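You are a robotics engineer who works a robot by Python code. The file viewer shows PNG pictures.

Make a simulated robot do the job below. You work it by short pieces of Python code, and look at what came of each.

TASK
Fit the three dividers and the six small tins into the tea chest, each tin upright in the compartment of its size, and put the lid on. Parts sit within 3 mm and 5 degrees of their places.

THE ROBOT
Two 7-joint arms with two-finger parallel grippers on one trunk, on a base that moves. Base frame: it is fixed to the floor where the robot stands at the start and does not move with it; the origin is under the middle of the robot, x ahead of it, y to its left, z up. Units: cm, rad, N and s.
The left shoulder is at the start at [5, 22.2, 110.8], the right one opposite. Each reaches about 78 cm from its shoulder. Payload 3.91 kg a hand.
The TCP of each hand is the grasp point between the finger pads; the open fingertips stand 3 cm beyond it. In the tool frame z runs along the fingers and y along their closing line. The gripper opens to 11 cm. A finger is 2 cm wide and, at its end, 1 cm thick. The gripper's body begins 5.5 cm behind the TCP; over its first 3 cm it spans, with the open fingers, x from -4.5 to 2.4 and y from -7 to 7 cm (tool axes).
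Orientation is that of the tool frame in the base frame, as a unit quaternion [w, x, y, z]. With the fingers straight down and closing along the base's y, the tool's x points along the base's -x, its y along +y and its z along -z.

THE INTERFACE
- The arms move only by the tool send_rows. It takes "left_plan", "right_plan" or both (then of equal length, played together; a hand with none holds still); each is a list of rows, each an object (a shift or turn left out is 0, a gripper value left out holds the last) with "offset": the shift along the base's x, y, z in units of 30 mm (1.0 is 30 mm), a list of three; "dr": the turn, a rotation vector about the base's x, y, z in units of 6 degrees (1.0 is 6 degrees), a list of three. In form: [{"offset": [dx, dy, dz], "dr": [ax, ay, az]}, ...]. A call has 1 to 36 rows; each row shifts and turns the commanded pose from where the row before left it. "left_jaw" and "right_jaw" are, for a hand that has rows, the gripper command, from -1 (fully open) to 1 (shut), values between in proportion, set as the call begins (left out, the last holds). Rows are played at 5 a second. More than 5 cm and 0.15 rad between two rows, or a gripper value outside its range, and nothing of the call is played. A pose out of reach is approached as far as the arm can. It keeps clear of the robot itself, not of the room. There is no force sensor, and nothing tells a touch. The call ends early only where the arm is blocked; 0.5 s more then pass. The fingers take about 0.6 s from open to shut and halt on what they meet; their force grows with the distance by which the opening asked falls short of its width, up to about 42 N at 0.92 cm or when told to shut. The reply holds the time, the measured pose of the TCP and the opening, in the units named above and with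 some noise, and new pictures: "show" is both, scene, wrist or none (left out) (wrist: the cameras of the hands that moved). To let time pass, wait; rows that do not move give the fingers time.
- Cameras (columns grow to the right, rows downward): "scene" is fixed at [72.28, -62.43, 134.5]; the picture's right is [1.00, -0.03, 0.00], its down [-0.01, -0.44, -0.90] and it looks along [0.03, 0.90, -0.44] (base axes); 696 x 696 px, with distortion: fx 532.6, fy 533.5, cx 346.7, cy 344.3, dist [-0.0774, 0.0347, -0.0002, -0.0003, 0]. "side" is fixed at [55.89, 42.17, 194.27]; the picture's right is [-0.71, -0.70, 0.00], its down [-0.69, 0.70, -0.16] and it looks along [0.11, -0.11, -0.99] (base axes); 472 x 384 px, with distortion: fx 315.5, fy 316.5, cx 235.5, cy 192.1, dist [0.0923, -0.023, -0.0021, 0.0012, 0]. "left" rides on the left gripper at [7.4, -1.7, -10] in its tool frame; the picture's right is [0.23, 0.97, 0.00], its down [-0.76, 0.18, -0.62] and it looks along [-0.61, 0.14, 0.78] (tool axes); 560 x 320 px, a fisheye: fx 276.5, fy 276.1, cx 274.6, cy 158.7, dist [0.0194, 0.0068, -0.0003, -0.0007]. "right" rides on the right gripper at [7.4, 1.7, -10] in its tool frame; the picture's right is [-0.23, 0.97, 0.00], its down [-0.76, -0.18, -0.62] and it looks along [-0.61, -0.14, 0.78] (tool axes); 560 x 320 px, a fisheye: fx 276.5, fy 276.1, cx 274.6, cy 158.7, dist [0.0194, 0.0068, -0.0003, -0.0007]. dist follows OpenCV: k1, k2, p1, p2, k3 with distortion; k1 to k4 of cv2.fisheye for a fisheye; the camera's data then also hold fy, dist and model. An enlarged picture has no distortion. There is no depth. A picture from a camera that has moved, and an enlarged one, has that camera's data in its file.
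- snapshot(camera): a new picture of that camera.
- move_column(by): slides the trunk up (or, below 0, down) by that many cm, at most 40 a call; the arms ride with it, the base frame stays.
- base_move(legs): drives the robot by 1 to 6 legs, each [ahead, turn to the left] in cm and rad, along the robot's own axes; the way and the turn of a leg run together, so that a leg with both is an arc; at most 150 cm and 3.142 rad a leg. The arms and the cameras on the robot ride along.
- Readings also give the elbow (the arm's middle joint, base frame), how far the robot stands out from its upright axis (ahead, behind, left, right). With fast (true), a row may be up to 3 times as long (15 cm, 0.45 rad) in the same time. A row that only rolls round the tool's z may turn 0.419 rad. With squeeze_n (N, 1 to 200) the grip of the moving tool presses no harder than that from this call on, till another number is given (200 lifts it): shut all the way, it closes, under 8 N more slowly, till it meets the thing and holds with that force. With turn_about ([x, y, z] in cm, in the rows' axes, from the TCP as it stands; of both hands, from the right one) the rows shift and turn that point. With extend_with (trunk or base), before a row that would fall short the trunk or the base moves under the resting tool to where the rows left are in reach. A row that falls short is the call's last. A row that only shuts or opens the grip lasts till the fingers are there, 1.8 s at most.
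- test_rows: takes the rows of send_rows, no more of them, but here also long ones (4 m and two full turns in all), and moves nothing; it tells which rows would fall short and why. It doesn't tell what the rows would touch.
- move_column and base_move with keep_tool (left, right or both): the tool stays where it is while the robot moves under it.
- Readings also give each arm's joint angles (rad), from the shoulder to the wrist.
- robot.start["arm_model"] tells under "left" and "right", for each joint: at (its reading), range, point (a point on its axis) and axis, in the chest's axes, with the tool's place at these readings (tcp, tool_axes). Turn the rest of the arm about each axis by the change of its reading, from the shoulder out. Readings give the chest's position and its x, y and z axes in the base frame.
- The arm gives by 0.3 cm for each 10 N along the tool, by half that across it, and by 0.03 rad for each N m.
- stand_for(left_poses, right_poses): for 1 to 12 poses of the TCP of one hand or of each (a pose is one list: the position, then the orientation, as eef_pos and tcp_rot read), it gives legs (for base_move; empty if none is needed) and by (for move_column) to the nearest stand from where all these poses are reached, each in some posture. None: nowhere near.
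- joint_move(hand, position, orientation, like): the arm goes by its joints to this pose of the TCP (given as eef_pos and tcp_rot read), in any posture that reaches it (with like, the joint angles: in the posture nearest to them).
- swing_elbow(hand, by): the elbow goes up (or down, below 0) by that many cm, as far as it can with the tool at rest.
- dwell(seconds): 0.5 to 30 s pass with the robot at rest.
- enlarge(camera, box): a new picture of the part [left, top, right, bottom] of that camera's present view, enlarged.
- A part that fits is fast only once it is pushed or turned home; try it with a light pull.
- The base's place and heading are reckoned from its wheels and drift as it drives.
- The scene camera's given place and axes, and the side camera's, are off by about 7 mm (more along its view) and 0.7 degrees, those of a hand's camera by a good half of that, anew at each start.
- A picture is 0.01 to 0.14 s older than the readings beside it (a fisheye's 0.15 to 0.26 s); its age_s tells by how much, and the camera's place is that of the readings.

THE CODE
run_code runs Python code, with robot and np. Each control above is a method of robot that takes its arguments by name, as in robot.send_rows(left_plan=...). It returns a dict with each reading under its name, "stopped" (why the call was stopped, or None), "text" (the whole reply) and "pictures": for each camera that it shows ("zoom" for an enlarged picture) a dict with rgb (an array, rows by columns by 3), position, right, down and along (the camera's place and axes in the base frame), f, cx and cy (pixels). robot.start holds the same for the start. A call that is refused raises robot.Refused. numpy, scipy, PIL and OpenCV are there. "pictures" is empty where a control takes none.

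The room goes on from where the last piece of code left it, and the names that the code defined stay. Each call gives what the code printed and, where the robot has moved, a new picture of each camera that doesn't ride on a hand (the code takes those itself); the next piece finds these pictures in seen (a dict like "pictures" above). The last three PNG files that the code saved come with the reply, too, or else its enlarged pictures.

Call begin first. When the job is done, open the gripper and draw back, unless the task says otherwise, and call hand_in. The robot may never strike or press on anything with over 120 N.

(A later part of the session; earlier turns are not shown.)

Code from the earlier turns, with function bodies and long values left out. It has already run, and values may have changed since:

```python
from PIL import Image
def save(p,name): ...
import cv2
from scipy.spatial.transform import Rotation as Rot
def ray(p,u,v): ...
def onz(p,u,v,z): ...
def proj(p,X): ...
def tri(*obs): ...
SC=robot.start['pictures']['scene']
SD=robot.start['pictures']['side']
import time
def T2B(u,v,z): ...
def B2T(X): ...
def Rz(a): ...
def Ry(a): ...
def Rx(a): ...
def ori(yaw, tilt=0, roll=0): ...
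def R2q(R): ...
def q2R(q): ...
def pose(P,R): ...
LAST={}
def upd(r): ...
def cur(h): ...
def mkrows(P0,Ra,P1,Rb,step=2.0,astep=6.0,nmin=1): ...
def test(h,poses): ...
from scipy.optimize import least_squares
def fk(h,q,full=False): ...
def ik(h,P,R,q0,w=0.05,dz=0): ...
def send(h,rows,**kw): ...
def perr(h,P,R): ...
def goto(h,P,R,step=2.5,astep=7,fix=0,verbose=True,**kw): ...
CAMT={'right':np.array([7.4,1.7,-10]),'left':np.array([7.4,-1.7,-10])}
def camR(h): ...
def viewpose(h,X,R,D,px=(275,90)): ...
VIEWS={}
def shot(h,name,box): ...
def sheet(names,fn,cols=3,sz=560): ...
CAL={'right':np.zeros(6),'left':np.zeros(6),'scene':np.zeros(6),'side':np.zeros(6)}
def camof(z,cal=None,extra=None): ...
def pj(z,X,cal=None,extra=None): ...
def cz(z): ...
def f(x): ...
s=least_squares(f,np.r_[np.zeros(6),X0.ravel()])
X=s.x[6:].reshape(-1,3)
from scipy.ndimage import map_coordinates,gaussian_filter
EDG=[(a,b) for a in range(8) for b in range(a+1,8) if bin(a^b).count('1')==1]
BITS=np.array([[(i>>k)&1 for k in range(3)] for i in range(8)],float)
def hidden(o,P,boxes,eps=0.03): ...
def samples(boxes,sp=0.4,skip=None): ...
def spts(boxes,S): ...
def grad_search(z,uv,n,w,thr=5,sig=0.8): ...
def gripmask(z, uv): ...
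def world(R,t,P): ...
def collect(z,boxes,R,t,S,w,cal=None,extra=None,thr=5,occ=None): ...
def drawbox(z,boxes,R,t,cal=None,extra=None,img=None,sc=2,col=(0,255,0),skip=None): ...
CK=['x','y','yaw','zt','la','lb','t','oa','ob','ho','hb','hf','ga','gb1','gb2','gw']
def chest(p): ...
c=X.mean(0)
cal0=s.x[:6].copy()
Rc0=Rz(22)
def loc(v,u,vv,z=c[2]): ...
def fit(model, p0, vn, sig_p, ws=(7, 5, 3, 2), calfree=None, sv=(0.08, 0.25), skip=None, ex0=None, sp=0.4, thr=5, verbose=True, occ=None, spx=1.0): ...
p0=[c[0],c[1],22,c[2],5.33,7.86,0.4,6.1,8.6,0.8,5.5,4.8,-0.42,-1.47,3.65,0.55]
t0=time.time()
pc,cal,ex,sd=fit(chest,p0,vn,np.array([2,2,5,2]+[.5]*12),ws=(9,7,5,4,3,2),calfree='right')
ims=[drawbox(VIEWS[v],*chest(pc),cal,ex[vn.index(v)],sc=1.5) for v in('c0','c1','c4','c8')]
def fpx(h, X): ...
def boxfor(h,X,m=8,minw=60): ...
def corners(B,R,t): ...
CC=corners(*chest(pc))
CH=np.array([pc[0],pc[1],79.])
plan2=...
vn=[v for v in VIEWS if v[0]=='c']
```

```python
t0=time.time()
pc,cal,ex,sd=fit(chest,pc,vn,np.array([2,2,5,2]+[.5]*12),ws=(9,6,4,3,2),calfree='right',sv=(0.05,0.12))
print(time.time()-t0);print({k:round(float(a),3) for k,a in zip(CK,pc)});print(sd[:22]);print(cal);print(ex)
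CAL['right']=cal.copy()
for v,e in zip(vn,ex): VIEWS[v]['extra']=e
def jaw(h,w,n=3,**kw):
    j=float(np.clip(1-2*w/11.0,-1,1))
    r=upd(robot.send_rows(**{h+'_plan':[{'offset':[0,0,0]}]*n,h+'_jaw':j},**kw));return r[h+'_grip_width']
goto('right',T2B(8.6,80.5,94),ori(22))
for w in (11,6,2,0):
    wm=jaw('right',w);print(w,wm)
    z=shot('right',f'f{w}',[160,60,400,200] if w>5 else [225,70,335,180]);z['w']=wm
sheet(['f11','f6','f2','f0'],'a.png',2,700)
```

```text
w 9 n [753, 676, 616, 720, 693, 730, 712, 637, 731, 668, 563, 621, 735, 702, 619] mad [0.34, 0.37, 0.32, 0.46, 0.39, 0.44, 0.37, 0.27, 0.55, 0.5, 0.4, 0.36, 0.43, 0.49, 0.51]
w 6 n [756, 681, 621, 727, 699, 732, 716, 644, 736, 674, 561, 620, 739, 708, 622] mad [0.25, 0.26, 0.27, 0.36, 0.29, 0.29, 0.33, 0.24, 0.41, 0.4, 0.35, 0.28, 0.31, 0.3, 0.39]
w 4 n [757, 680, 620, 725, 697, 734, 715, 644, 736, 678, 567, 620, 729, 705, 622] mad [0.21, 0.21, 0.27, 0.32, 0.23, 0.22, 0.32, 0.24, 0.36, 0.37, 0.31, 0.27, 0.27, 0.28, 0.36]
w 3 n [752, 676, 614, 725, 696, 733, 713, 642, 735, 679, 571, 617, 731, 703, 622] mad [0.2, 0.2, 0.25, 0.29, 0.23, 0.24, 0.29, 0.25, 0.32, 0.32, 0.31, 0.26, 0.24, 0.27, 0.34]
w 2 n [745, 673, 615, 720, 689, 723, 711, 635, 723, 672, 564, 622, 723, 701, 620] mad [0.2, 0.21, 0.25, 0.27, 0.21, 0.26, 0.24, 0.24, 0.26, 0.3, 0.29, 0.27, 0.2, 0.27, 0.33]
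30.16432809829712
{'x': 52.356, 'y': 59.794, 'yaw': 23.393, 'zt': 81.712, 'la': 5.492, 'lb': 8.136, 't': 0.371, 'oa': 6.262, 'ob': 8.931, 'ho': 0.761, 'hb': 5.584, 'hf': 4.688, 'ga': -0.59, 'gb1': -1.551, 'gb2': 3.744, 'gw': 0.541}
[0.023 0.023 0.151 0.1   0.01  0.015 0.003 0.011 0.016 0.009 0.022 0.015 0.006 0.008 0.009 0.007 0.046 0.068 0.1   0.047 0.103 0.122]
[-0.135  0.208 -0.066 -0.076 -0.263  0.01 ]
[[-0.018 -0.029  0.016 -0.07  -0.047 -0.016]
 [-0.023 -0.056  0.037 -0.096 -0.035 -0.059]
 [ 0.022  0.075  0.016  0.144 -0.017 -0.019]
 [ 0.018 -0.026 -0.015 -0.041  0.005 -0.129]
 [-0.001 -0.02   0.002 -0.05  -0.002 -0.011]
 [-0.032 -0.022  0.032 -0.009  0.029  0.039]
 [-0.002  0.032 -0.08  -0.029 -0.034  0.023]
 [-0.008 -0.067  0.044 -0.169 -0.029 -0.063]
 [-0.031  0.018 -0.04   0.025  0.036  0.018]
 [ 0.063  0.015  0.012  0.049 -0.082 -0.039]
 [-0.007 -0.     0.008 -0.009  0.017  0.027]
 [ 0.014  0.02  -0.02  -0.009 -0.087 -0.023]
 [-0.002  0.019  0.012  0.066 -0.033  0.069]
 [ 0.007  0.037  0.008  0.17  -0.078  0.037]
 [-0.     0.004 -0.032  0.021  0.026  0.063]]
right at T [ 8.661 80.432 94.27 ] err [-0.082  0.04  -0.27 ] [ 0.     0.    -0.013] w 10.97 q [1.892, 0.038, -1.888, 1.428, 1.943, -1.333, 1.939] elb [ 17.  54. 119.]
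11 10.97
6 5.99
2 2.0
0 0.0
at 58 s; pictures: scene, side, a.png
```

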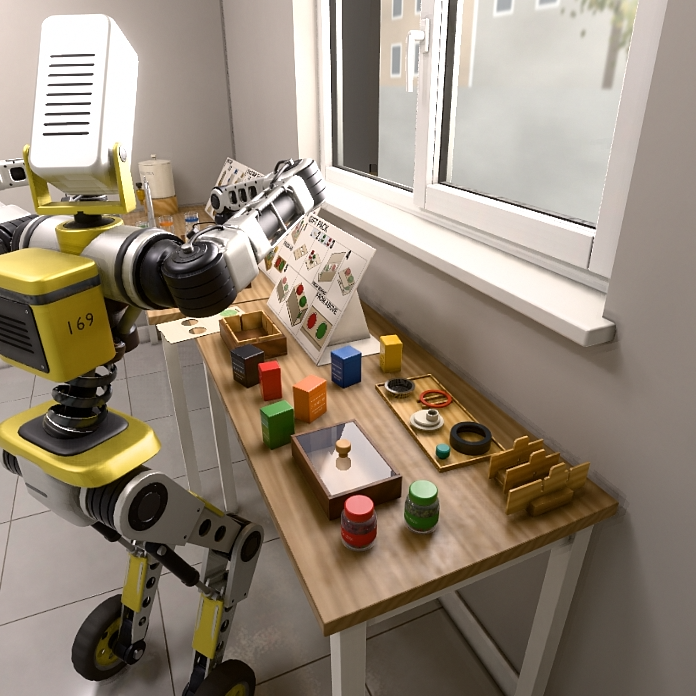

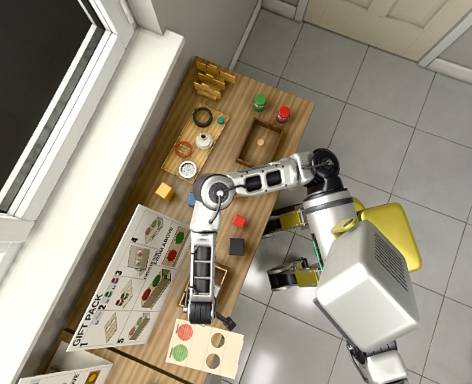

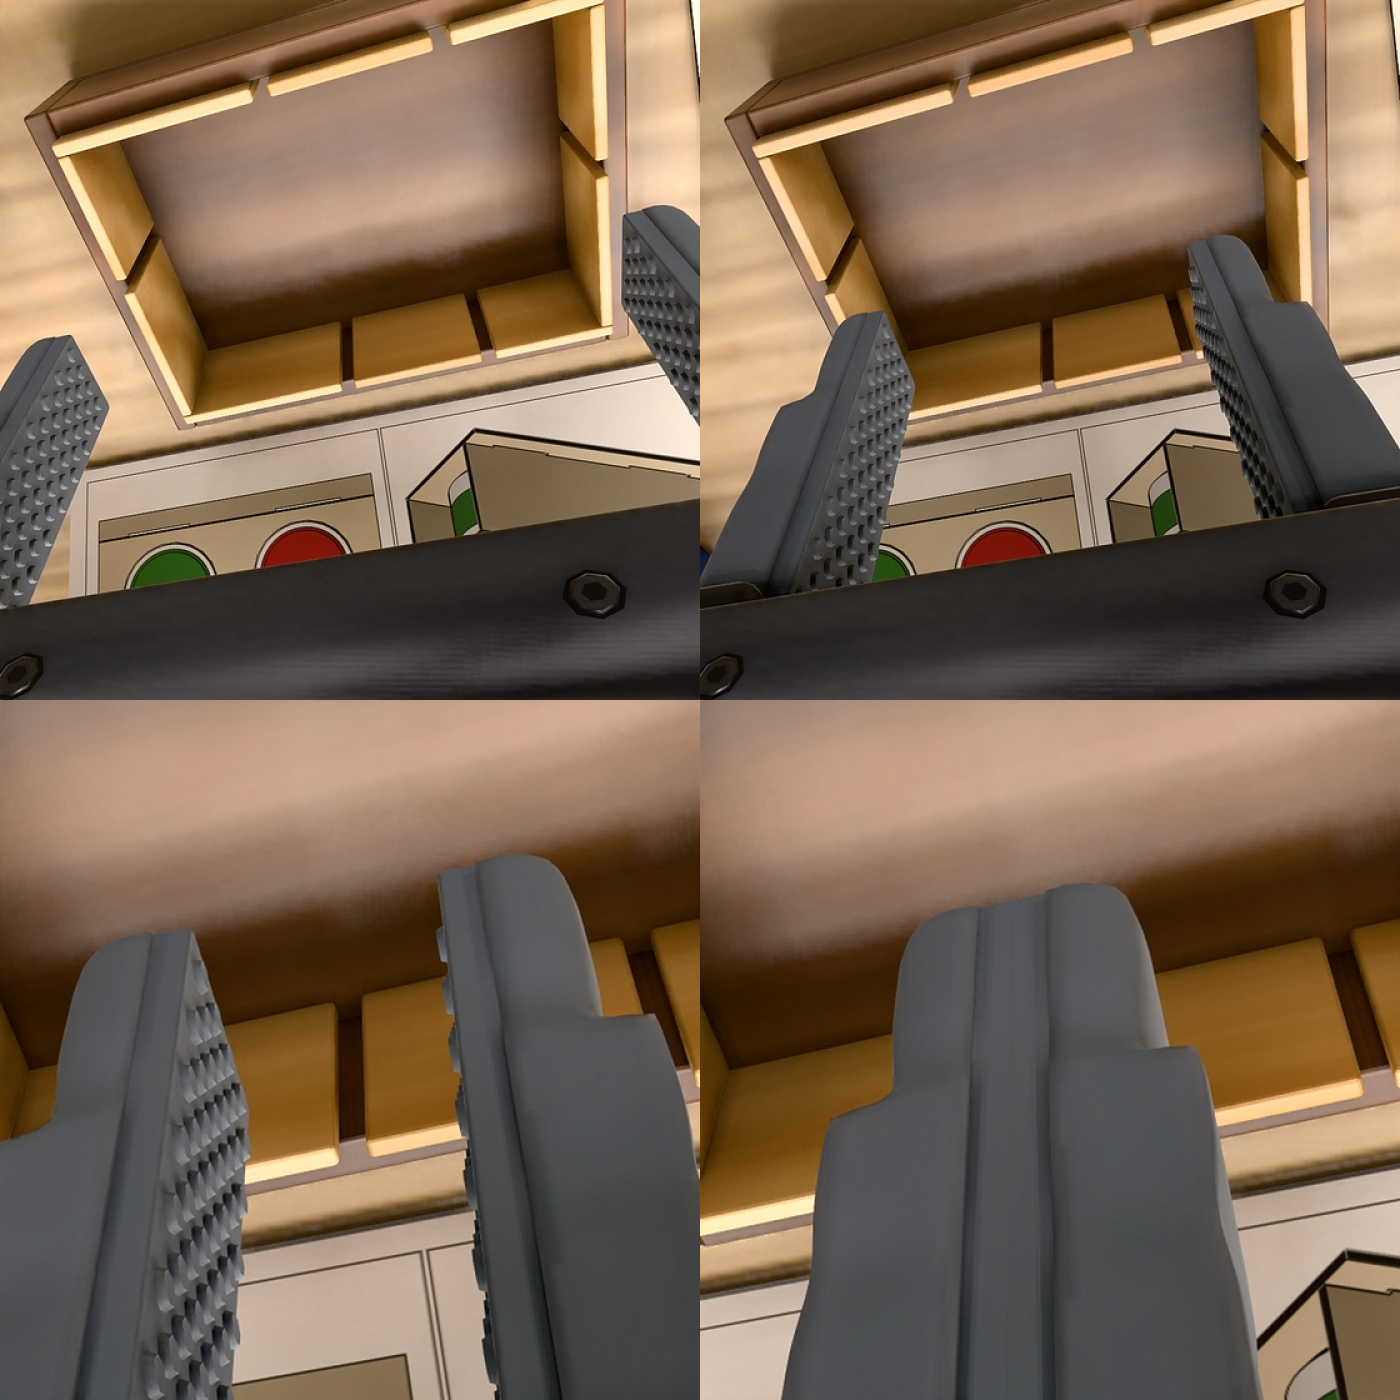

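```python
fo=[('f11',-1,(70,335)),('f11',1,(623,215)),('f6',-1,(184,311)),('f6',1,(489,245)),('f2',-1,(191,229)),('f2',1,(438,175))]
def f(x):
    out=[]
    for v,s_,px in fo:
        z=VIEWS[v];P,R=z['tcp'];X=P+R@np.array([x[0],x[1]+s_*(z['w']/2+x[3]),x[2]])
        out.append(pj(z,X)[0]-(np.array(px)+.5)*.8+.5)
    return np.concatenate(out)
s=least_squares(f,[1,0,3,0]);print(s.x,s.fun)
z=VIEWS['f11'];P,R=z['tcp'];print((z['position']-P)@R,np.array([z['right'],z['down'],z['along']])@R)
for px in [(109,405)]:
    o,d=ray(cz(z),px[0]*.8,px[1]*.8);o=(o-P)@R;d=d@R;print('far corner',o+d*(-5.485+s.x[1]-s.x[3]-o[1])/d[1])
jaw('right',11)
print(test('right',[(T2B(14,55,100),ori(22)),(T2B(24,25,98),ori(22)),(T2B(34,10,95),ori(22)),(T2B(39.5,5,92),ori(22)),(T2B(39.5,5,84),ori(22))]))
```

```text
[1.078 0.098 2.838 0.076] [ 0.23  -0.254  0.503  0.838 -0.352 -0.503 -0.429  0.074 -0.111 -0.466  0.122  0.354]
[  7.463   1.805 -10.025] [[-0.226  0.974  0.   ]
 [-0.761 -0.177 -0.624]
 [-0.608 -0.142  0.781]]
far corner [-0.824 -5.463  2.896]
every row is in reach
at 59 s; pictures: scene, side
```

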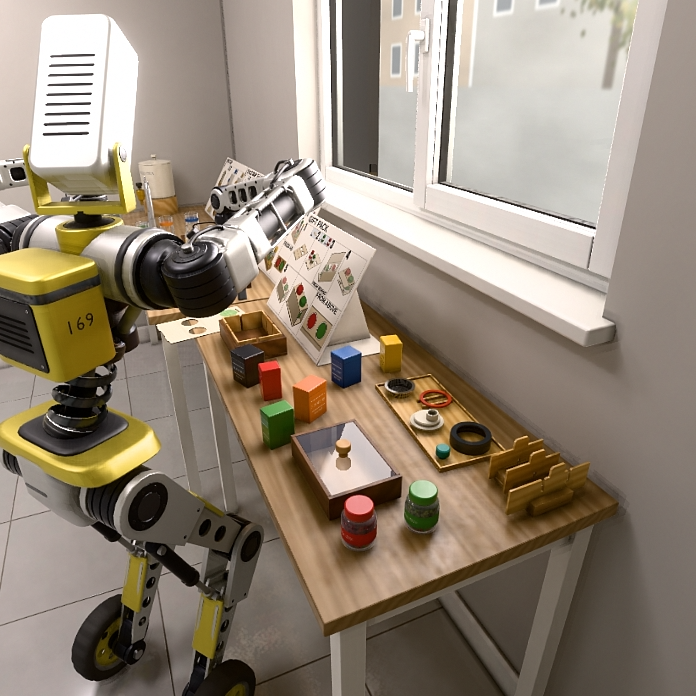

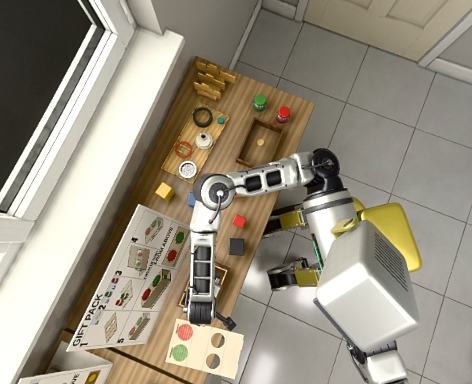

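```python
for v,z in VIEWS.items():
    P,R=z['tcp'];Rc=np.array([z['right'],z['down'],z['along']]).T
    print(v,(z['position']-P)@R,np.degrees(Rot.from_matrix(camR('right').T@R.T@Rc).as_rotvec()))
goto('right',T2B(14,55,102),ori(22))
upd(robot.dwell(seconds=0.5))
s=robot.snapshot(camera='right')['pictures']['right'];save(s,'a.png')
shot('right','t0',[150,0,400,200]);save(VIEWS['t0'],'b.png')
```

```text
c0 [  7.318   1.676 -10.027] [-0.002  0.244  0.037]
c1 [ 7.285  1.857 -9.839] [-0.113 -0.051  0.014]
c8 [ 7.316  1.519 -9.964] [-0.159  0.073 -0.068]
c2 [  7.347   1.735 -10.04 ] [ 0.064  0.11  -0.043]
c3 [ 7.256  1.599 -9.942] [-0.036  0.084 -0.104]
c7 [ 7.396  1.577 -9.878] [-0.125  0.19   0.043]
c4 [  7.31    1.609 -10.019] [-0.143  0.014 -0.016]
c5 [ 7.262  1.567 -9.855] [-0.239  0.096  0.038]
c6 [  7.419   1.722 -10.032] [ 0.018  0.04  -0.055]
c9 [  7.456   1.716 -10.079] [-0.074 -0.199 -0.05 ]
c10 [  7.603   1.68  -10.04 ] [-0.114 -0.092  0.017]
c11 [  7.348   1.612 -10.03 ] [-0.022  0.059  0.027]
c12 [ 7.299  1.69  -9.859] [-0.066 -0.103 -0.006]
c13 [ 7.458  1.631 -9.955] [-0.191 -0.106 -0.003]
c15 [  7.386   1.677 -10.045] [-0.254 -0.116  0.04 ]
f11 [  7.463   1.805 -10.025] [-0.13   0.021 -0.038]
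f6 [  7.463   1.805 -10.025] [-0.13   0.021 -0.055]
f2 [  7.463   1.805 -10.025] [-0.13   0.021 -0.048]
f0 [  7.463   1.805 -10.025] [-0.128  0.021 -0.048]
right at T [ 14.006  54.955 102.05 ] err [-0.023  0.04  -0.05 ] [ 0.134 -0.091 -0.148] w 11.0 q [2.239, 0.934, -1.909, 2.243, 2.005, -1.504, 1.876] elb [ 21.  27. 122.]
at 62 s; pictures: scene, side, a.png, b.png
```

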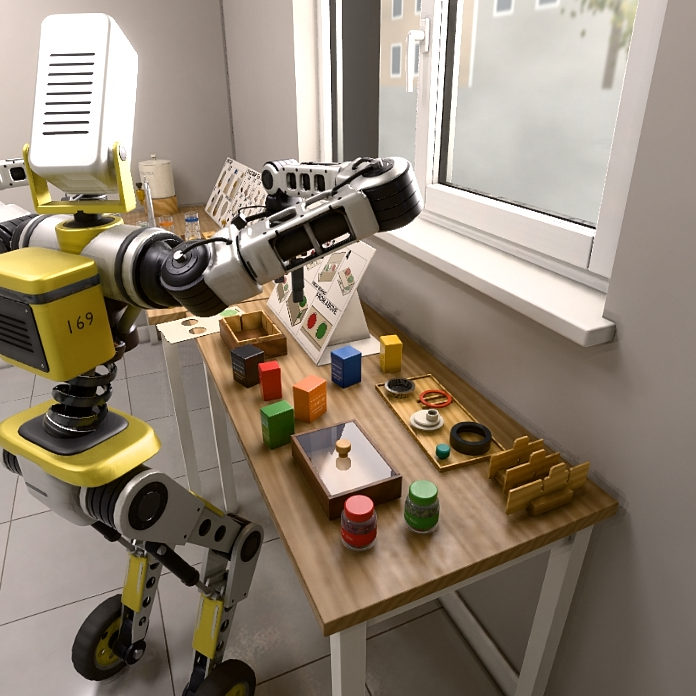

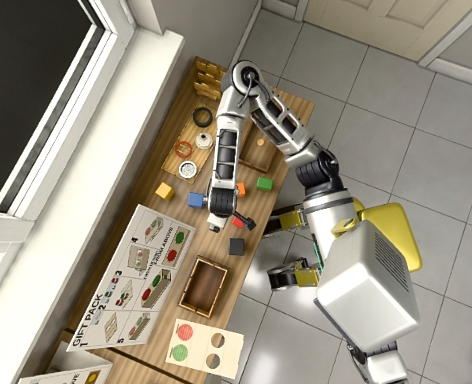

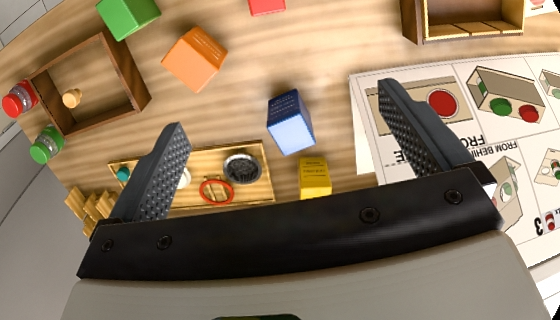

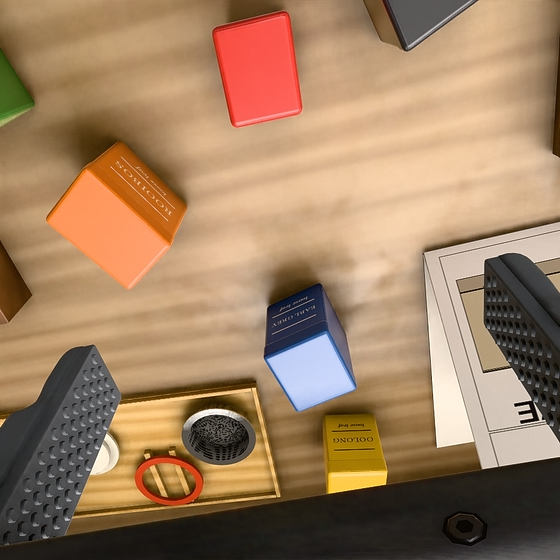

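```python
def look(h,X,name,m=8,minw=60,**kw):
    z=shot(h,name,boxfor(h,X,m,minw));z.update(kw);return z
def cube(c,a,b=None,h=None):
    b=a if b is None else b;h=a if h is None else h
    return np.array(c)+((BITS-.5)*2*[a,b,h])@Rz(22).T
RK=T2B(39.5,8.4,79.5)
plan3=[(22,0,0,30,(275,110)),(-20,0,0,30,(275,110)),(-55,10,0,27,(275,110)),(50,0,0,30,(275,110))]
ps=[]
for y,t,ro,D,px in plan3:
    R=ori(y,t,ro);P=viewpose('right',RK,R,D,px);ps.append((P,R));print(B2T(P))
print(test('right',[(T2B(24,25,100),ori(22))]+ps))
goto('right',T2B(24,25,100),ori(22))
for i in range(3):
    r=goto('right',*ps[i])
    if r['stopped']: break
    upd(robot.dwell(seconds=0.5));look('right',cube(RK,8.5,6,3),f'r{i}',m=0)
sheet(['r0','r1','r2'],'a.png',2,800)
```

```text
[33.005  9.902 95.895]
[35.678 13.862 95.895]
[38.983 15.892 92.16 ]
[33.06   6.677 95.895]
every row is in reach
right at T [24.108 25.021 99.97 ] err [-0.093 -0.06   0.03 ] [-0.269  0.181 -0.148] w 11.0 q [2.014, 1.995, -1.573, 2.122, 1.628, -2.004, 0.787] elb [  5.   8. 107.]
right at T [33.04   9.861 95.72 ] err [-0.047  0.025  0.175] [-0.247  0.069 -0.148] w 11.0 q [1.641, 1.962, -1.491, 1.463, 1.531, -1.707, 0.143] elb [  4.   8. 111.]
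right at T [35.616 13.782 96.19 ] err [ 0.027  0.098 -0.295] [ 0.073 -0.246  0.282] w 11.0 q [1.602, 1.847, -1.466, 1.447, 1.546, -1.707, 0.984] elb [  8.   9. 111.]
right at T [38.83  15.837 91.88 ] err [0.121 0.108 0.28 ] [-0.223  0.061 -0.393] w 11.0 q [1.508, 1.728, -1.541, 1.449, 1.414, -1.564, 1.712] elb [ 11.  10. 112.]
at 72 s; pictures: scene, side, a.png
```

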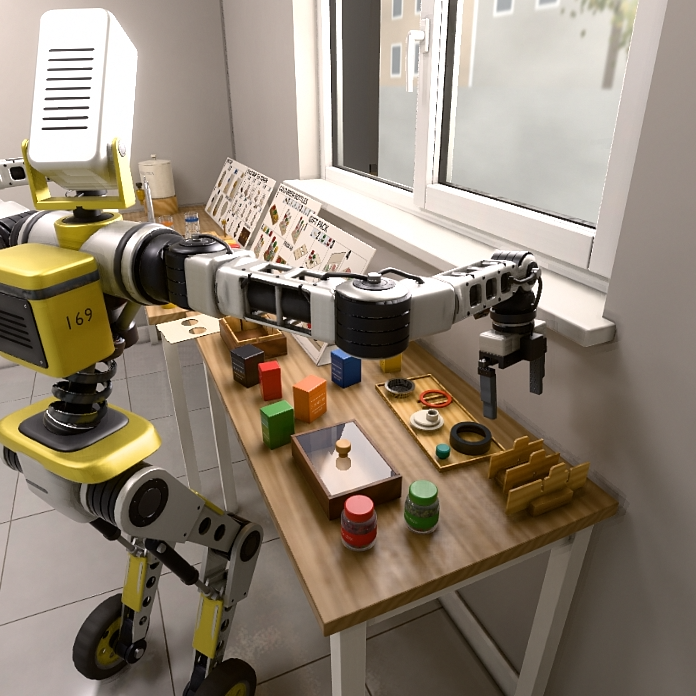

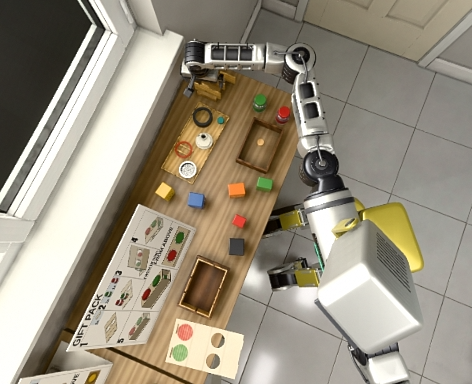

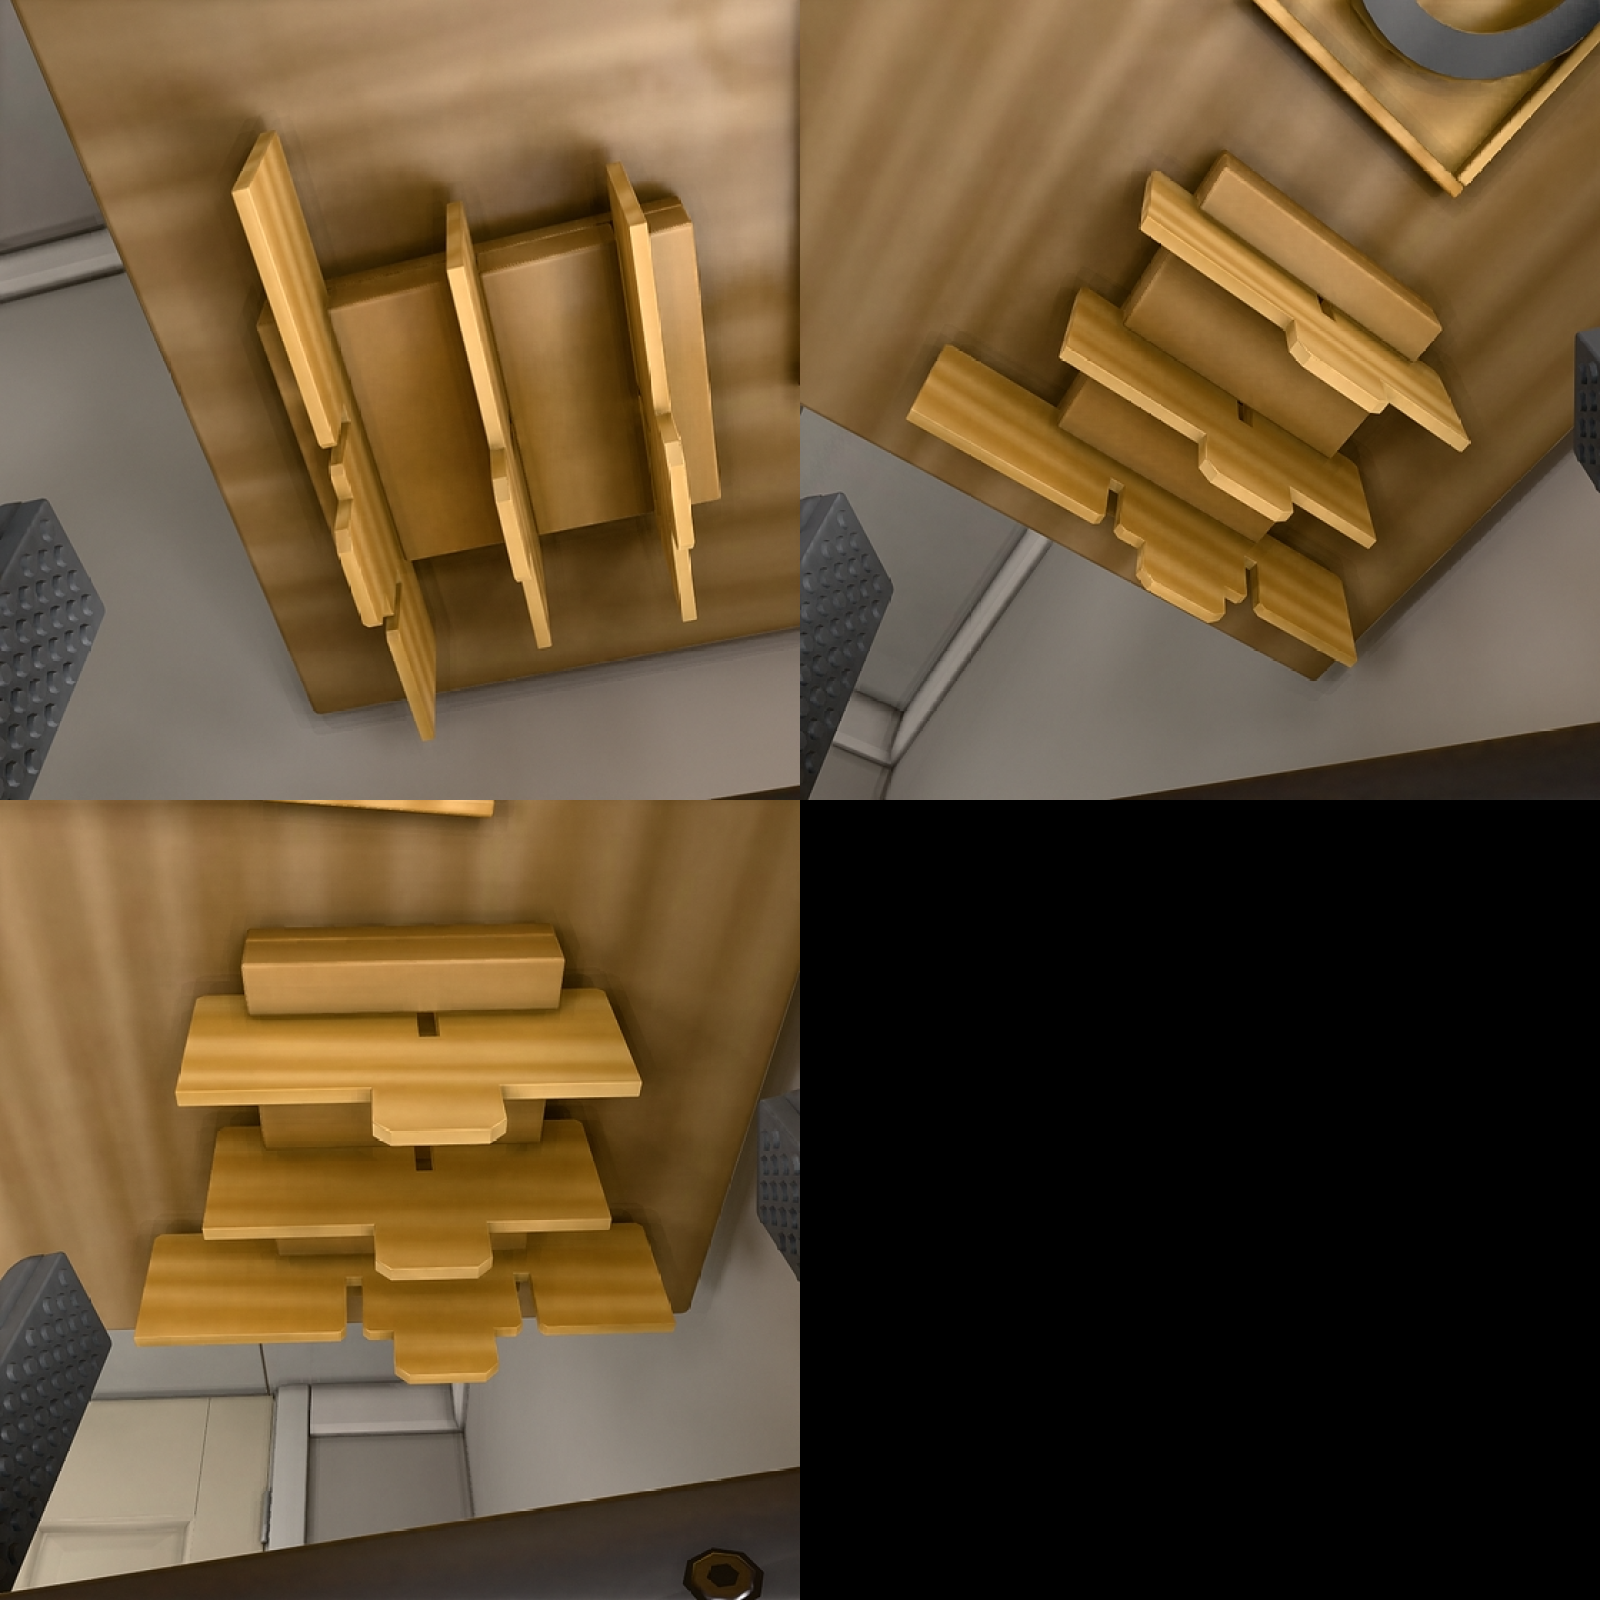

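```python
def t7(*o): return tri(*[(cz(VIEWS[v]),u*.7,w*.7) for v,u,w in o])
D0={}
for n,a,b in [('long',[('r0',240,192),('r2',135,540),('r1',110,417)],[('r0',429,740),('r2',674,526),('r1',554,662)]),('mid',[('r0',456,265),('r2',204,433),('r1',263,354)],[('r0',544,646),('r2',611,423),('r1',573,543)]),('first',[('r0',634,222),('r2',177,298),('r1',344,224)],[('r0',689,620),('r2',641,288),('r1',667,446)])]:
    A,ea=t7(*a);B_,eb=t7(*b);d=B_-A;D0[n]=((A+B_)/2,np.degrees(np.arctan2(d[1],d[0])),np.linalg.norm(d));print(n,B2T(A),B2T(B_),ea,eb,D0[n])
print('bottom',B2T(t7(('r0',268,133),('r2',158,436),('r1',147,346))[0]))
print('tab long',B2T(t7(('r0',346,555),('r2',408,578))[0]),B2T(t7(('r0',374,624),('r2',489,577))[0]))
print('sill',[B2T(tri((SC,*a),(SD,*b))[0]) for a,b in [((583,333),(184,37)),((614,322),(166,30))]])
```

```text
long [31.65   5.399 81.587] [47.745  5.54  81.596] [0.02, 0.16, 0.14] [0.09, 0.11, 0.02] (array([106.658,   1.042,  81.591]), np.float64(22.50231847192817), np.float64(16.09502522420119))
mid [34.239  9.428 81.579] [45.111  9.483 81.529] [0.05, 0.1, 0.14] [0.05, 0.09, 0.03] (array([105.144,   4.73 ,  81.554]), np.float64(22.29357915232054), np.float64(10.871943588213279))
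first [34.216 13.382 81.494] [45.083 13.507 81.566] [0.01, 0.11, 0.12] [0.06, 0.1, 0.04] (array([103.626,   8.418,  81.53 ]), np.float64(22.657188304695207), np.float64(10.867491236016855))
bottom [31.673  5.401 76.725]
tab long [39.664  5.519 83.433] [41.921  5.563 83.43 ]
sill [array([ 46.554,  10.799, 101.547]), array([ 52.711,  10.959, 102.067])]
at 72 s; pictures: none, as the robot has not moved
```

```python
goto('right',T2B(33,10,96),ori(22))
shot('scene','s0',[470,270,630,430]);shot('side','s1',[130,10,230,110])
save(VIEWS['s0'],'a.png');save(VIEWS['s1'],'b.png')
```

```text
right at T [33.117 10.024 96.14 ] err [-0.099 -0.066 -0.14 ] [0.294 0.291 0.437] w 11.0 q [1.552, 1.953, -1.41, 1.464, 1.557, -1.71, 0.168] elb [  4.   8. 111.]
at 75 s; pictures: scene, side, a.png, b.png
```

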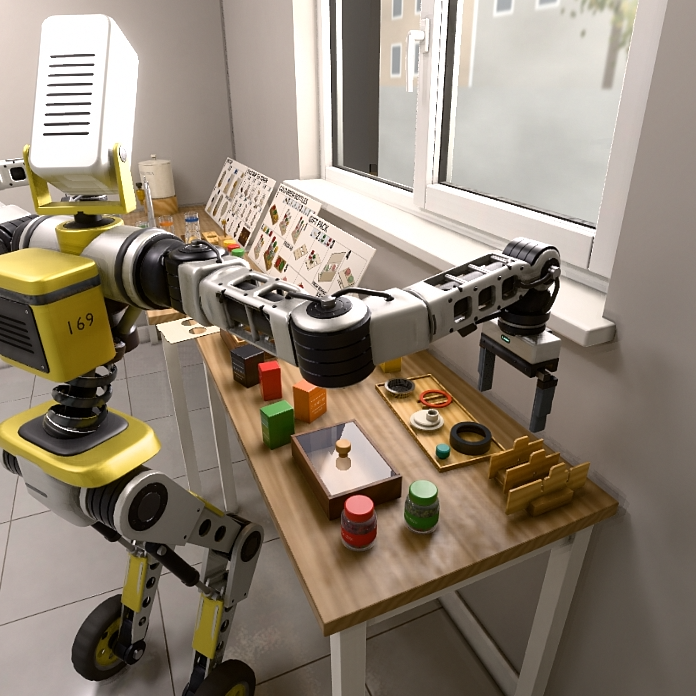

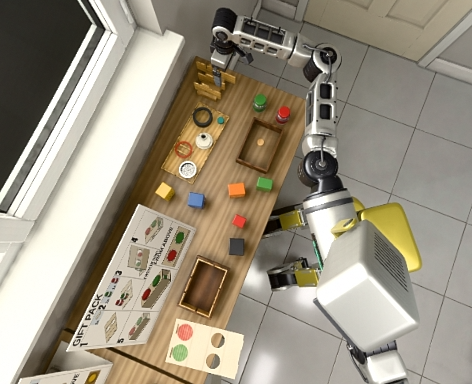

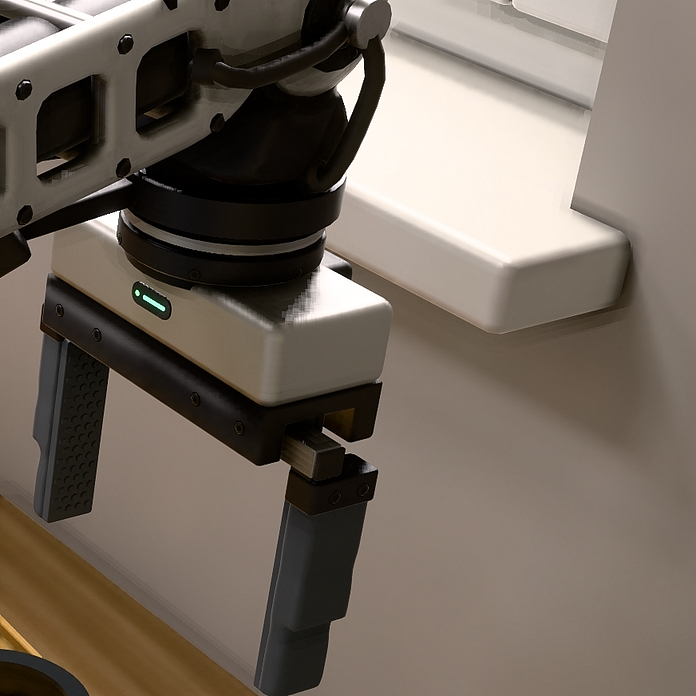

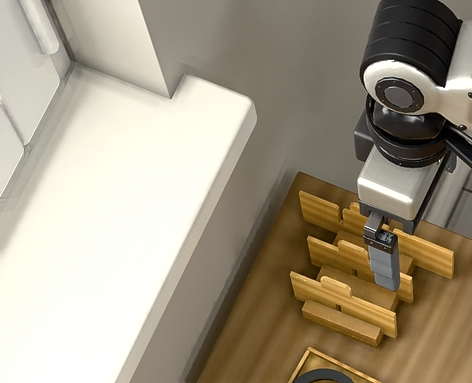

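```python
s0,s1=VIEWS['s0'],VIEWS['s1']
print('sill top',B2T(tri((s0,505,262),(s1,252,99))[0]),'bottom',B2T(tri((s0,498,333),(s1,256,118))[0]))
print('finger',B2T(tri((s0,70,515),(s1,391,288))[0]),'true about',B2T(cur('right')[0]+cur('right')[1]@[0,6,3]))
print('long far top',B2T(tri((SC,589,459),(s1,300,191))[0]))
LK=['x','y','yaw','lean','z','L','H','T','s1','s2','sw','sd','tc','tw','th']
def longd(p):
    d=dict(zip(LK,p));L=d['L']/2;T=d['T']/2;H=d['H'];w=d['sw']/2
    B=[([-L,-T,-H],[d['s1']-w,T,0]),([d['s1']+w,-T,-H],[d['s2']-w,T,0]),([d['s2']+w,-T,-H],[L,T,0]),([-L,-T,-H],[L,T,-d['sd']]),([d['tc']-d['tw']/2,-T,-0.5],[d['tc']+d['tw']/2,T,d['th']])]
    return B
SK=['x','y','yaw','lean','z','L','H','T','s1','sw','sd','tc','tw','th']
def shortd(p):
    d=dict(zip(SK,p));L=d['L']/2;T=d['T']/2;H=d['H'];w=d['sw']/2
    B=[([-L,-T,-H],[d['s1']-w,T,0]),([d['s1']+w,-T,-H],[L,T,0]),([-L,-T,-H+d['sd']],[L,T,0]),([d['tc']-d['tw']/2,-T,-0.5],[d['tc']+d['tw']/2,T,d['th']])]
    return B
def dpose(p): return Rz(p[2])@Rx(p[3]),np.array([p[0],p[1],p[4]])
def skipL(i,b,k): return (i==3 and not(b[2]==0 and k==0)) or (i<3 and b[2]==0 and k!=2) or (i==4 and b[2]==0 and k!=2)
def skipS(i,b,k): return (i==2 and not(b[2]==1 and k==0)) or (i<2 and b[2]==1 and k==0) or (i==3 and b[2]==0 and k!=2)
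DP={'long':np.array([*D0['long'][0][:2],22.5,0,81.6,16.1,4.8,0.4,-1.55,3.74,0.5,2.3,1.1,3.0,1.85]),
'mid':np.array([*D0['mid'][0][:2],22.5,0,81.55,10.87,4.8,0.4,0.59,0.5,2.4,0.59,3.0,1.85]),
'first':np.array([*D0['first'][0][:2],22.5,0,81.55,10.87,4.8,0.4,0.59,0.5,2.4,0.59,3.0,1.85])}
def dmodel(n): return lambda p:((longd if n=='long' else shortd)(p),*dpose(p))
rackB=[([-3.5,-5.8,-5.5],[3.5,5.8,-3.4])]
def occ_for(n):
    def occ(o,W):
        h=np.zeros(len(W),bool)
        for m in DP:
            if m==n: continue
            B,R,t=dmodel(m)(DP[m]);h|=hidden(R.T@(o-t),(W-t)@R,B,-0.05)
        B,R,t=dmodel('mid')(DP['mid']);h|=hidden(R.T@(o-t),(W-t)@R,rackB,-0.05)
        return h
    return occ
rv=['r0','r1','r2']
for n in DP:
    k=len(DP[n]);p,_,e,sd=fit(dmodel(n),DP[n],rv,np.array([.5,.5,2,2,.5]+[.3]*(k-5)),ws=(6,4,3,2),sv=(0.05,0.12),skip=skipL if n=='long' else skipS,sp=0.15,thr=3,verbose=False,occ=occ_for(n))
    DP[n]=p;print(n,{k:round(float(a),3) for k,a in zip(LK if n=='long' else SK,p)});print(sd[:k],e)
    if n=='long':
        for v,x in zip(rv,e): VIEWS[v]['extra']=x
ims=[]
for v in rv:
    img=None
    for n,col in zip(DP,[(0,255,0),(255,0,0),(0,0,255)]): img=drawbox(VIEWS[v],*dmodel(n)(DP[n]),None,VIEWS[v]['extra'],img,1.5,col,skipL if n=='long' else skipS)
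    ims.append(img)
Image.fromarray(np.vstack([np.hstack(ims[:2]),np.hstack([ims[2],0*ims[2]])])).save('a.png')
```

```text
sill top [ 46.81   10.667 101.941] bottom [47.018 10.491 99.152]
finger [33.154 16.157 91.543] true about [33.171 16.004 93.1  ]
long far top [47.663  5.652 80.844]
long {'x': 106.64, 'y': 1.011, 'yaw': 22.289, 'lean': -0.037, 'z': 81.547, 'L': 16.151, 'H': 4.722, 'T': 0.399, 's1': -1.556, 's2': 3.749, 'sw': 0.518, 'sd': 2.3, 'tc': 1.092, 'tw': 2.972, 'th': 1.798}
[0.077 0.062 0.09  0.213 0.119 0.083 0.053 0.008 0.017 0.023 0.016 0.3   0.018 0.031 0.023] [[-0.007  0.005 -0.005 -0.019  0.044  0.051]
 [-0.029  0.011 -0.002  0.065  0.052 -0.041]
 [ 0.036 -0.016  0.007 -0.04  -0.092  0.033]]
mid {'x': 105.108, 'y': 4.718, 'yaw': 22.344, 'lean': -0.106, 'z': 81.557, 'L': 10.856, 'H': 4.744, 'T': 0.391, 's1': 0.585, 'sw': 0.479, 'sd': 2.4, 'tc': 0.592, 'tw': 2.988, 'th': 1.797}
[0.07  0.054 0.099 0.191 0.122 0.061 0.058 0.008 0.022 0.04  0.3   0.017 0.031 0.026] [[-0.01  -0.002 -0.002 -0.006  0.032  0.035]
 [-0.027  0.02  -0.01   0.056  0.067 -0.016]
 [ 0.038 -0.018  0.012 -0.038 -0.102  0.029]]
first {'x': 103.584, 'y': 8.428, 'yaw': 22.341, 'lean': -0.079, 'z': 81.568, 'L': 10.831, 'H': 4.713, 'T': 0.391, 's1': 0.597, 'sw': 0.52, 'sd': 2.4, 'tc': 0.592, 'tw': 2.984, 'th': 1.795}
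[0.063 0.045 0.09  0.153 0.119 0.062 0.062 0.007 0.019 0.034 0.3   0.016 0.029 0.027] [[-0.011 -0.004 -0.004 -0.017  0.033  0.047]
 [-0.031  0.026 -0.007  0.07   0.063 -0.019]
 [ 0.042 -0.022  0.011 -0.042 -0.094  0.025]]
at 75 s; pictures: a.png
```

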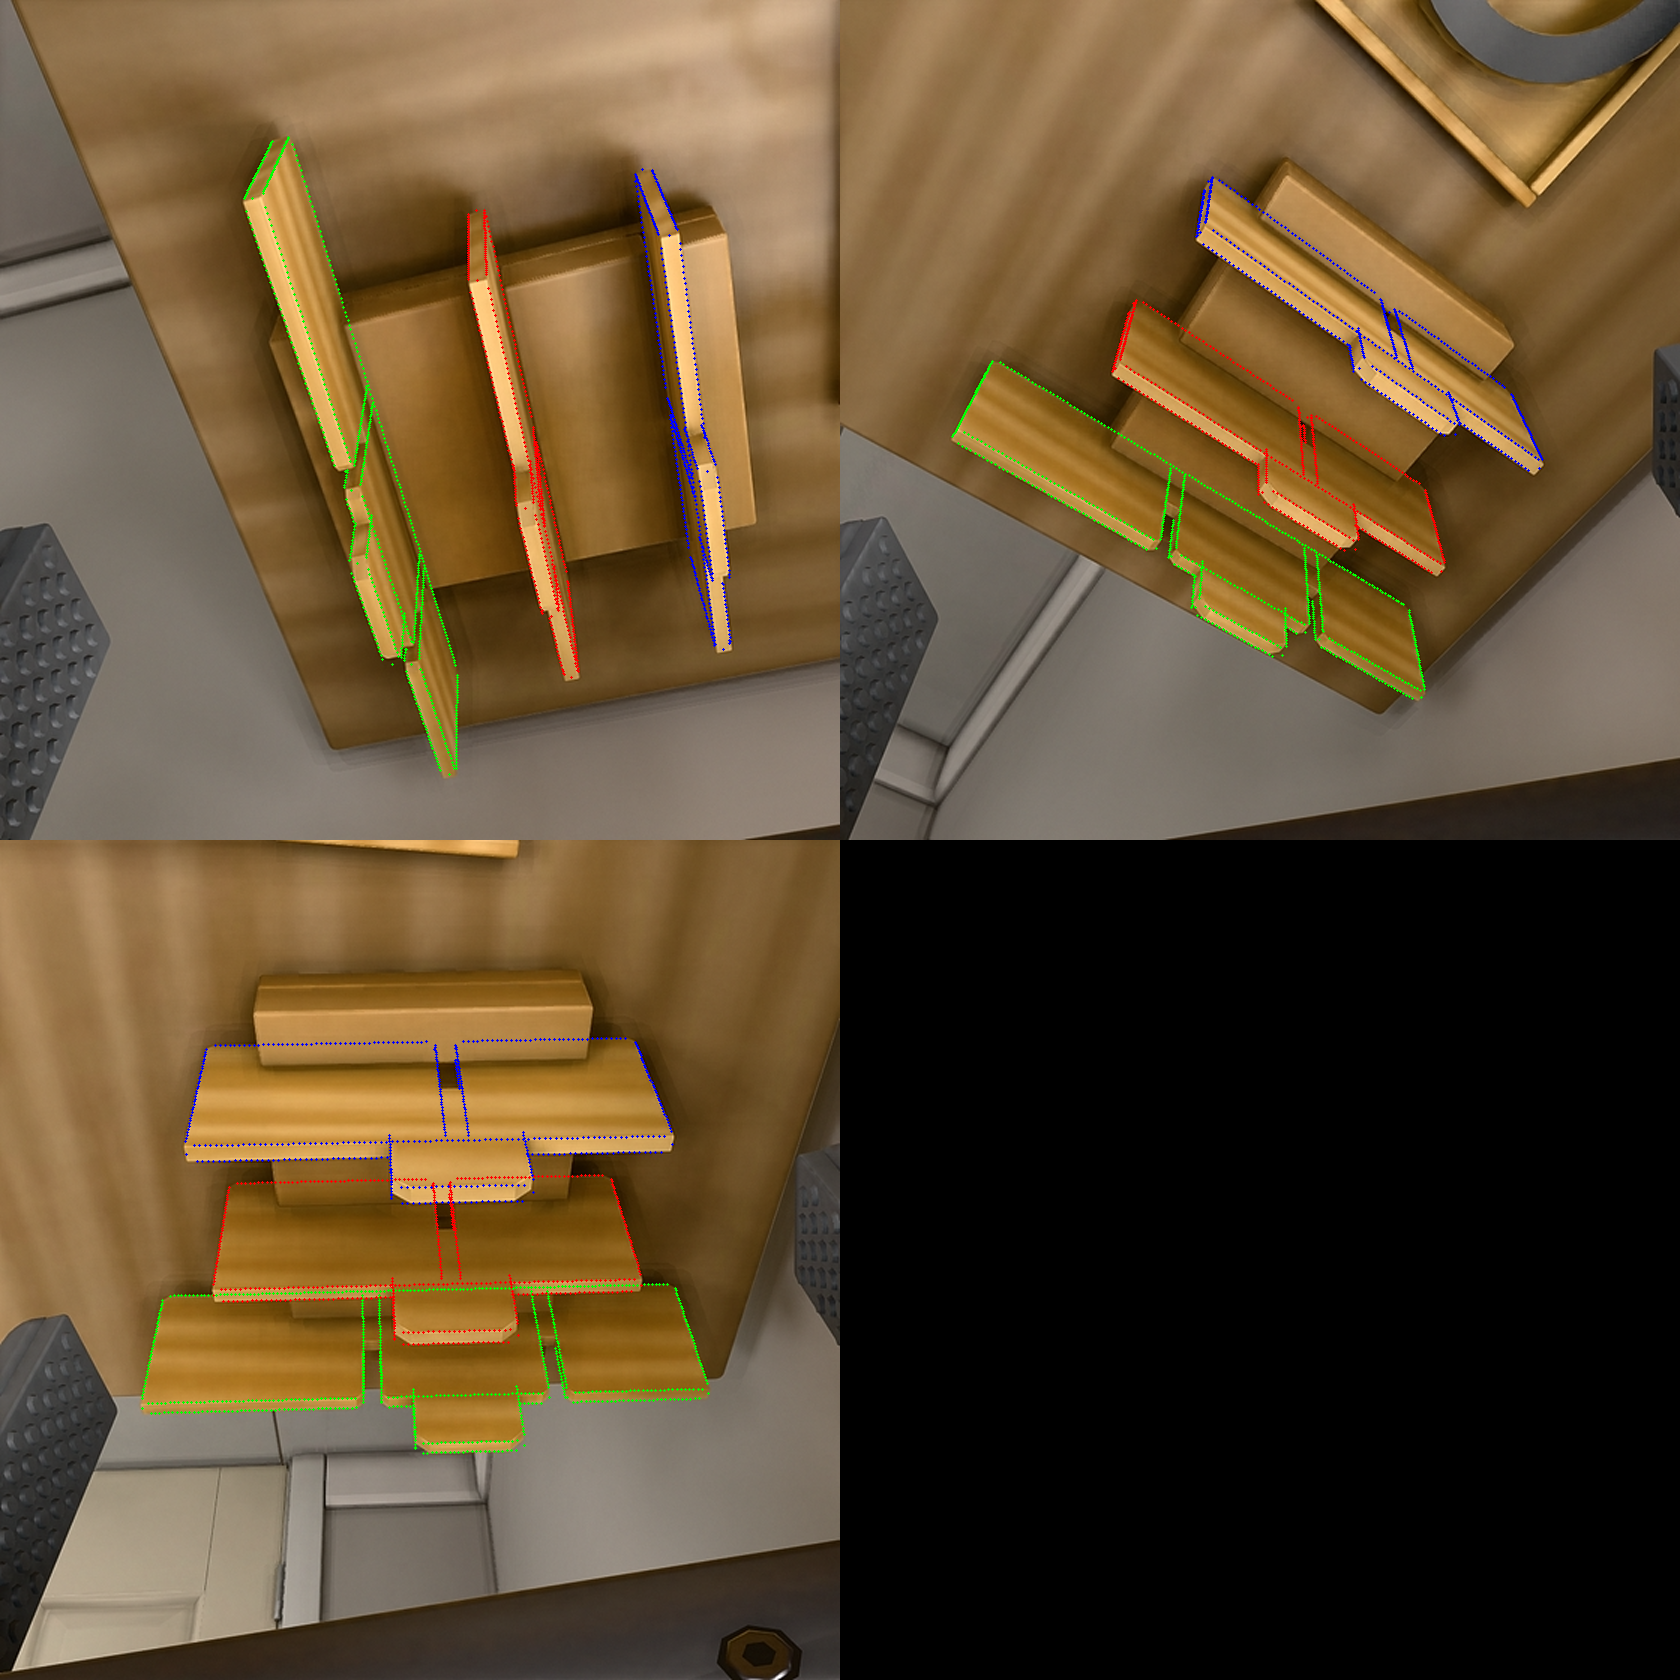

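```python
# tool frame as seen from the camera
Ms=[];Ts=[]
for v,z in VIEWS.items():
    if z['hand']=='right' and v[0] in 'crt':
        P,R=z['tcp'];o,Rc=camof(z);Ms.append(Rc.T@R);Ts.append(Rc.T@(P-o))
MR={'right':Rot.from_matrix(np.array(Ms)).mean().as_matrix()}
z=VIEWS['f11'];P,R=z['tcp'];o,Rc=camof(z)
tip=Rc.T@(P+R@[0.127,0.098,2.87]-o)
MT={'right':tip-MR['right']@[0,0,2.87]};print(MT['right'],np.mean(Ts,0))
TIP=2.87
def toolof(z,extra=None):
    o,Rc=camof(z,None,extra);h=z['hand'];return o+Rc@MT[h],Rc@MR[h]
def gripB(w):
    B=[([-4.5,-7,-9],[2.45,7,-5.4])]
    for s_ in(-1,1):
        for th,z0,z1 in[(1.15,0.5,3.0),(1.8,-5.5,1.6)]:
            y0,y1=sorted([s_*(w/2-0.02),s_*(w/2+th)]);B.append(([-1.08,y0,z0],[1.08,y1,z1]))
    return B
def shot(h,name,box):
    z=dict(robot.enlarge(camera=h,box=[int(round(b)) for b in box])['pictures']['zoom']);z['hand']=h;z['open']=False
    if h in('left','right'): z['tcp']=cur(h);z['q']=list(LAST[h+'_joint angles']);z['w']=LAST[h+'_grip_width']
    z['hands']={k:(cur(k),LAST[k+'_grip_width']) for k in('left','right')}
    VIEWS[name]=z;return z
def occluders(z,ex):
    out=[]
    for k,((P,R),w) in z['hands'].items():
        if k==z['hand'] and k in MT: P,R=toolof(z,ex);out.append((gripB(w),R,P,-0.03))
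        else: out.append((gripB(w),R,P,-0.25))
    return out
def sfit(scene,p0,sig,vn,ws=(8,5,3,2),sp=0.25,thr=4,verbose=True,spx=1.0,pstart=None):
    # scene(p)->(list of (boxes,R,t,skip,use), {view:extra})
    p0=np.array(p0,float);p=p0.copy() if pstart is None else np.array(pstart,float);sig=np.array(sig,float)
    for w in ws:
        objs,exs=scene(p);SS=[samples(o[0],sp,o[3]) if o[4] else None for o in objs];D=[]
        for v in vn:
            z=VIEWS[v];oc=occluders(z,exs[v])
            for k,o in enumerate(objs):
                if not o[4]: continue
                def occ(c,W):
                    h=np.zeros(len(W),bool)
                    for B,R,t,e in oc+[(q[0],q[1],q[2],-0.06) for j,q in enumerate(objs) if j!=k]: h|=hidden(R.T@(c-t),(W-t)@R,B,e)
                    return h
                idx,uv,n=collect(z,o[0],o[1],o[2],SS[k],w,None,exs[v],thr,occ)
                if len(idx): D.append((v,k,idx,uv,n))
        def res(x,split=False):
            objs,exs=scene(x);Ws={k:world(o[1],o[2],spts(o[0],SS[k])) for k,o in enumerate(objs) if o[4]}
            out=[((pj(VIEWS[v],Ws[k][idx],None,exs[v])-uv)*n).sum(1) for v,k,idx,uv,n in D]
            if split: return out
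            r=np.concatenate(out);k=max(0.6,w/4)
            return np.r_[np.sign(r)*k*np.sqrt(np.log1p((r/k)**2))/spx/2,(x-p0)/sig]
        s=least_squares(res,p,max_nfev=12);p=s.x
    if verbose: print('  fit',[(d[0],d[1],len(a),round(float(np.median(np.abs(a))),2)) for d,a in zip(D,res(p,True))])
    return p,np.sqrt(np.diag(np.linalg.inv(s.jac.T@s.jac)))
COLS=[(0,255,0),(255,0,0),(0,120,255),(255,0,255),(0,255,255),(255,255,255),(255,255,0)]*3
def sdraw(objs,exs,vn,fn,sc=1.5,cols=2,only=None):
    ims=[]
    for v in vn:
        z=VIEWS[v];img=cv2.resize(z['rgb'],None,fx=sc,fy=sc,interpolation=cv2.INTER_CUBIC);c,_=camof(z,None,exs[v]);oc=occluders(z,exs[v])
        for k,o in enumerate(objs):
            if (only is None and not o[4]) or (only is not None and k not in only): continue
            S=samples(o[0],0.19,o[3]);P=spts(o[0],S);W=world(o[1],o[2],P);h=hidden(o[1].T@(c-o[2]),P,o[0])
            for B,R,t,e in oc+[(q[0],q[1],q[2],0.02) for j,q in enumerate(objs) if j!=k]: h|=hidden(R.T@(c-t),(W-t)@R,B,e)
            for u,w in pj(z,W[~h],None,exs[v]):
                if abs(u)<5000 and abs(w)<5000: cv2.circle(img,(int(round((u+.5)*sc-.5)),int(round((w+.5)*sc-.5))),1,COLS[k],-1)
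        ims.append(img)
    while len(ims)%cols and len(ims)>1: ims.append(np.zeros_like(ims[0]))
    Image.fromarray(np.vstack([np.hstack(ims[i:i+cols]) for i in range(0,len(ims),cols)])).save(fn)
def rel(h,dP,dR=(0,0,0),step=1.0,astep=4,**kw):
    return send(h,mkrows(np.zeros(3),np.eye(3),dP,Rot.from_rotvec(np.radians(dR)).as_matrix(),step,astep),**kw)
def rv_(R): return np.degrees(Rot.from_matrix(R).as_rotvec())
def dobj(n,use=True): return (*dmodel(n)(DP[n]),skipL if n=='long' else skipS,use)
INRACK=['long','mid','first']
RACK=(rackB,*dpose(DP['mid']),None,False)
def grasp_div(n,depth,tilt=10):
    R,t=dpose(DP[n]);tc=DP[n][12] if n=='long' else DP[n][11]
    Rt=ori(DP[n][2],tilt);tipP=t+R@[tc,0,-depth];return tipP-Rt@[0,0,TIP],Rt
def loc_rack(name):
    sc=lambda p:([dobj(n) for n in INRACK]+[RACK],{name:p})
    p,sd=sfit(sc,np.zeros(6),[.1]*3+[.15]*3,[name],ws=(12,8,5,3),thr=3);print('  extra',p,'sd',sd)
    sdraw(*sc(p),[name],'a.png');return toolof(VIEWS[name],p)
PG,RG=grasp_div('long',1.2)
print(B2T(PG),test('right',[(PG+[0,0,8],RG),(PG,RG)]))
jaw('right',2.4)
goto('right',PG+[0,0,9],RG);goto('right',PG+[0,0,4.5],RG,step=1.2)
shot('right','g0',[200,0,380,180])
P,R=loc_rack('g0');print('to go',(PG-P)@Rz(22.3),rv_(RG@R.T)@Rz(22.3))
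```

```text
[ 0.194 -0.597 12.598] [ 0.235 -0.546 12.574]
[40.263  5.45  83.174] every row is in reach
right at T [40.129  5.465 92.19 ] err [ 0.129  0.036 -0.016] [-0.144  0.022  0.064] w 2.39 q [1.55, 1.817, -1.548, 1.107, 1.588, -1.401, -0.066] elb [  8.   9. 110.]
right at T [40.237  5.519 87.65 ] err [ 0.049 -0.054  0.024] [-0.176  0.132  0.178] w 2.39 q [1.518, 1.803, -1.702, 1.093, 1.679, -1.241, -0.075] elb [  9.   9. 111.]
  fit [('g0', 0, 200, 0.28), ('g0', 1, 117, 0.36), ('g0', 2, 24, 0.35)]
  extra [ 0.064 -0.046 -0.001  0.015 -0.023  0.118] sd [0.037 0.026 0.033 0.099 0.124 0.053]
to go [-0.067 -0.043 -4.44 ] [-0.135  0.139  0.054]
at 79 s; pictures: scene, side, a.png
```

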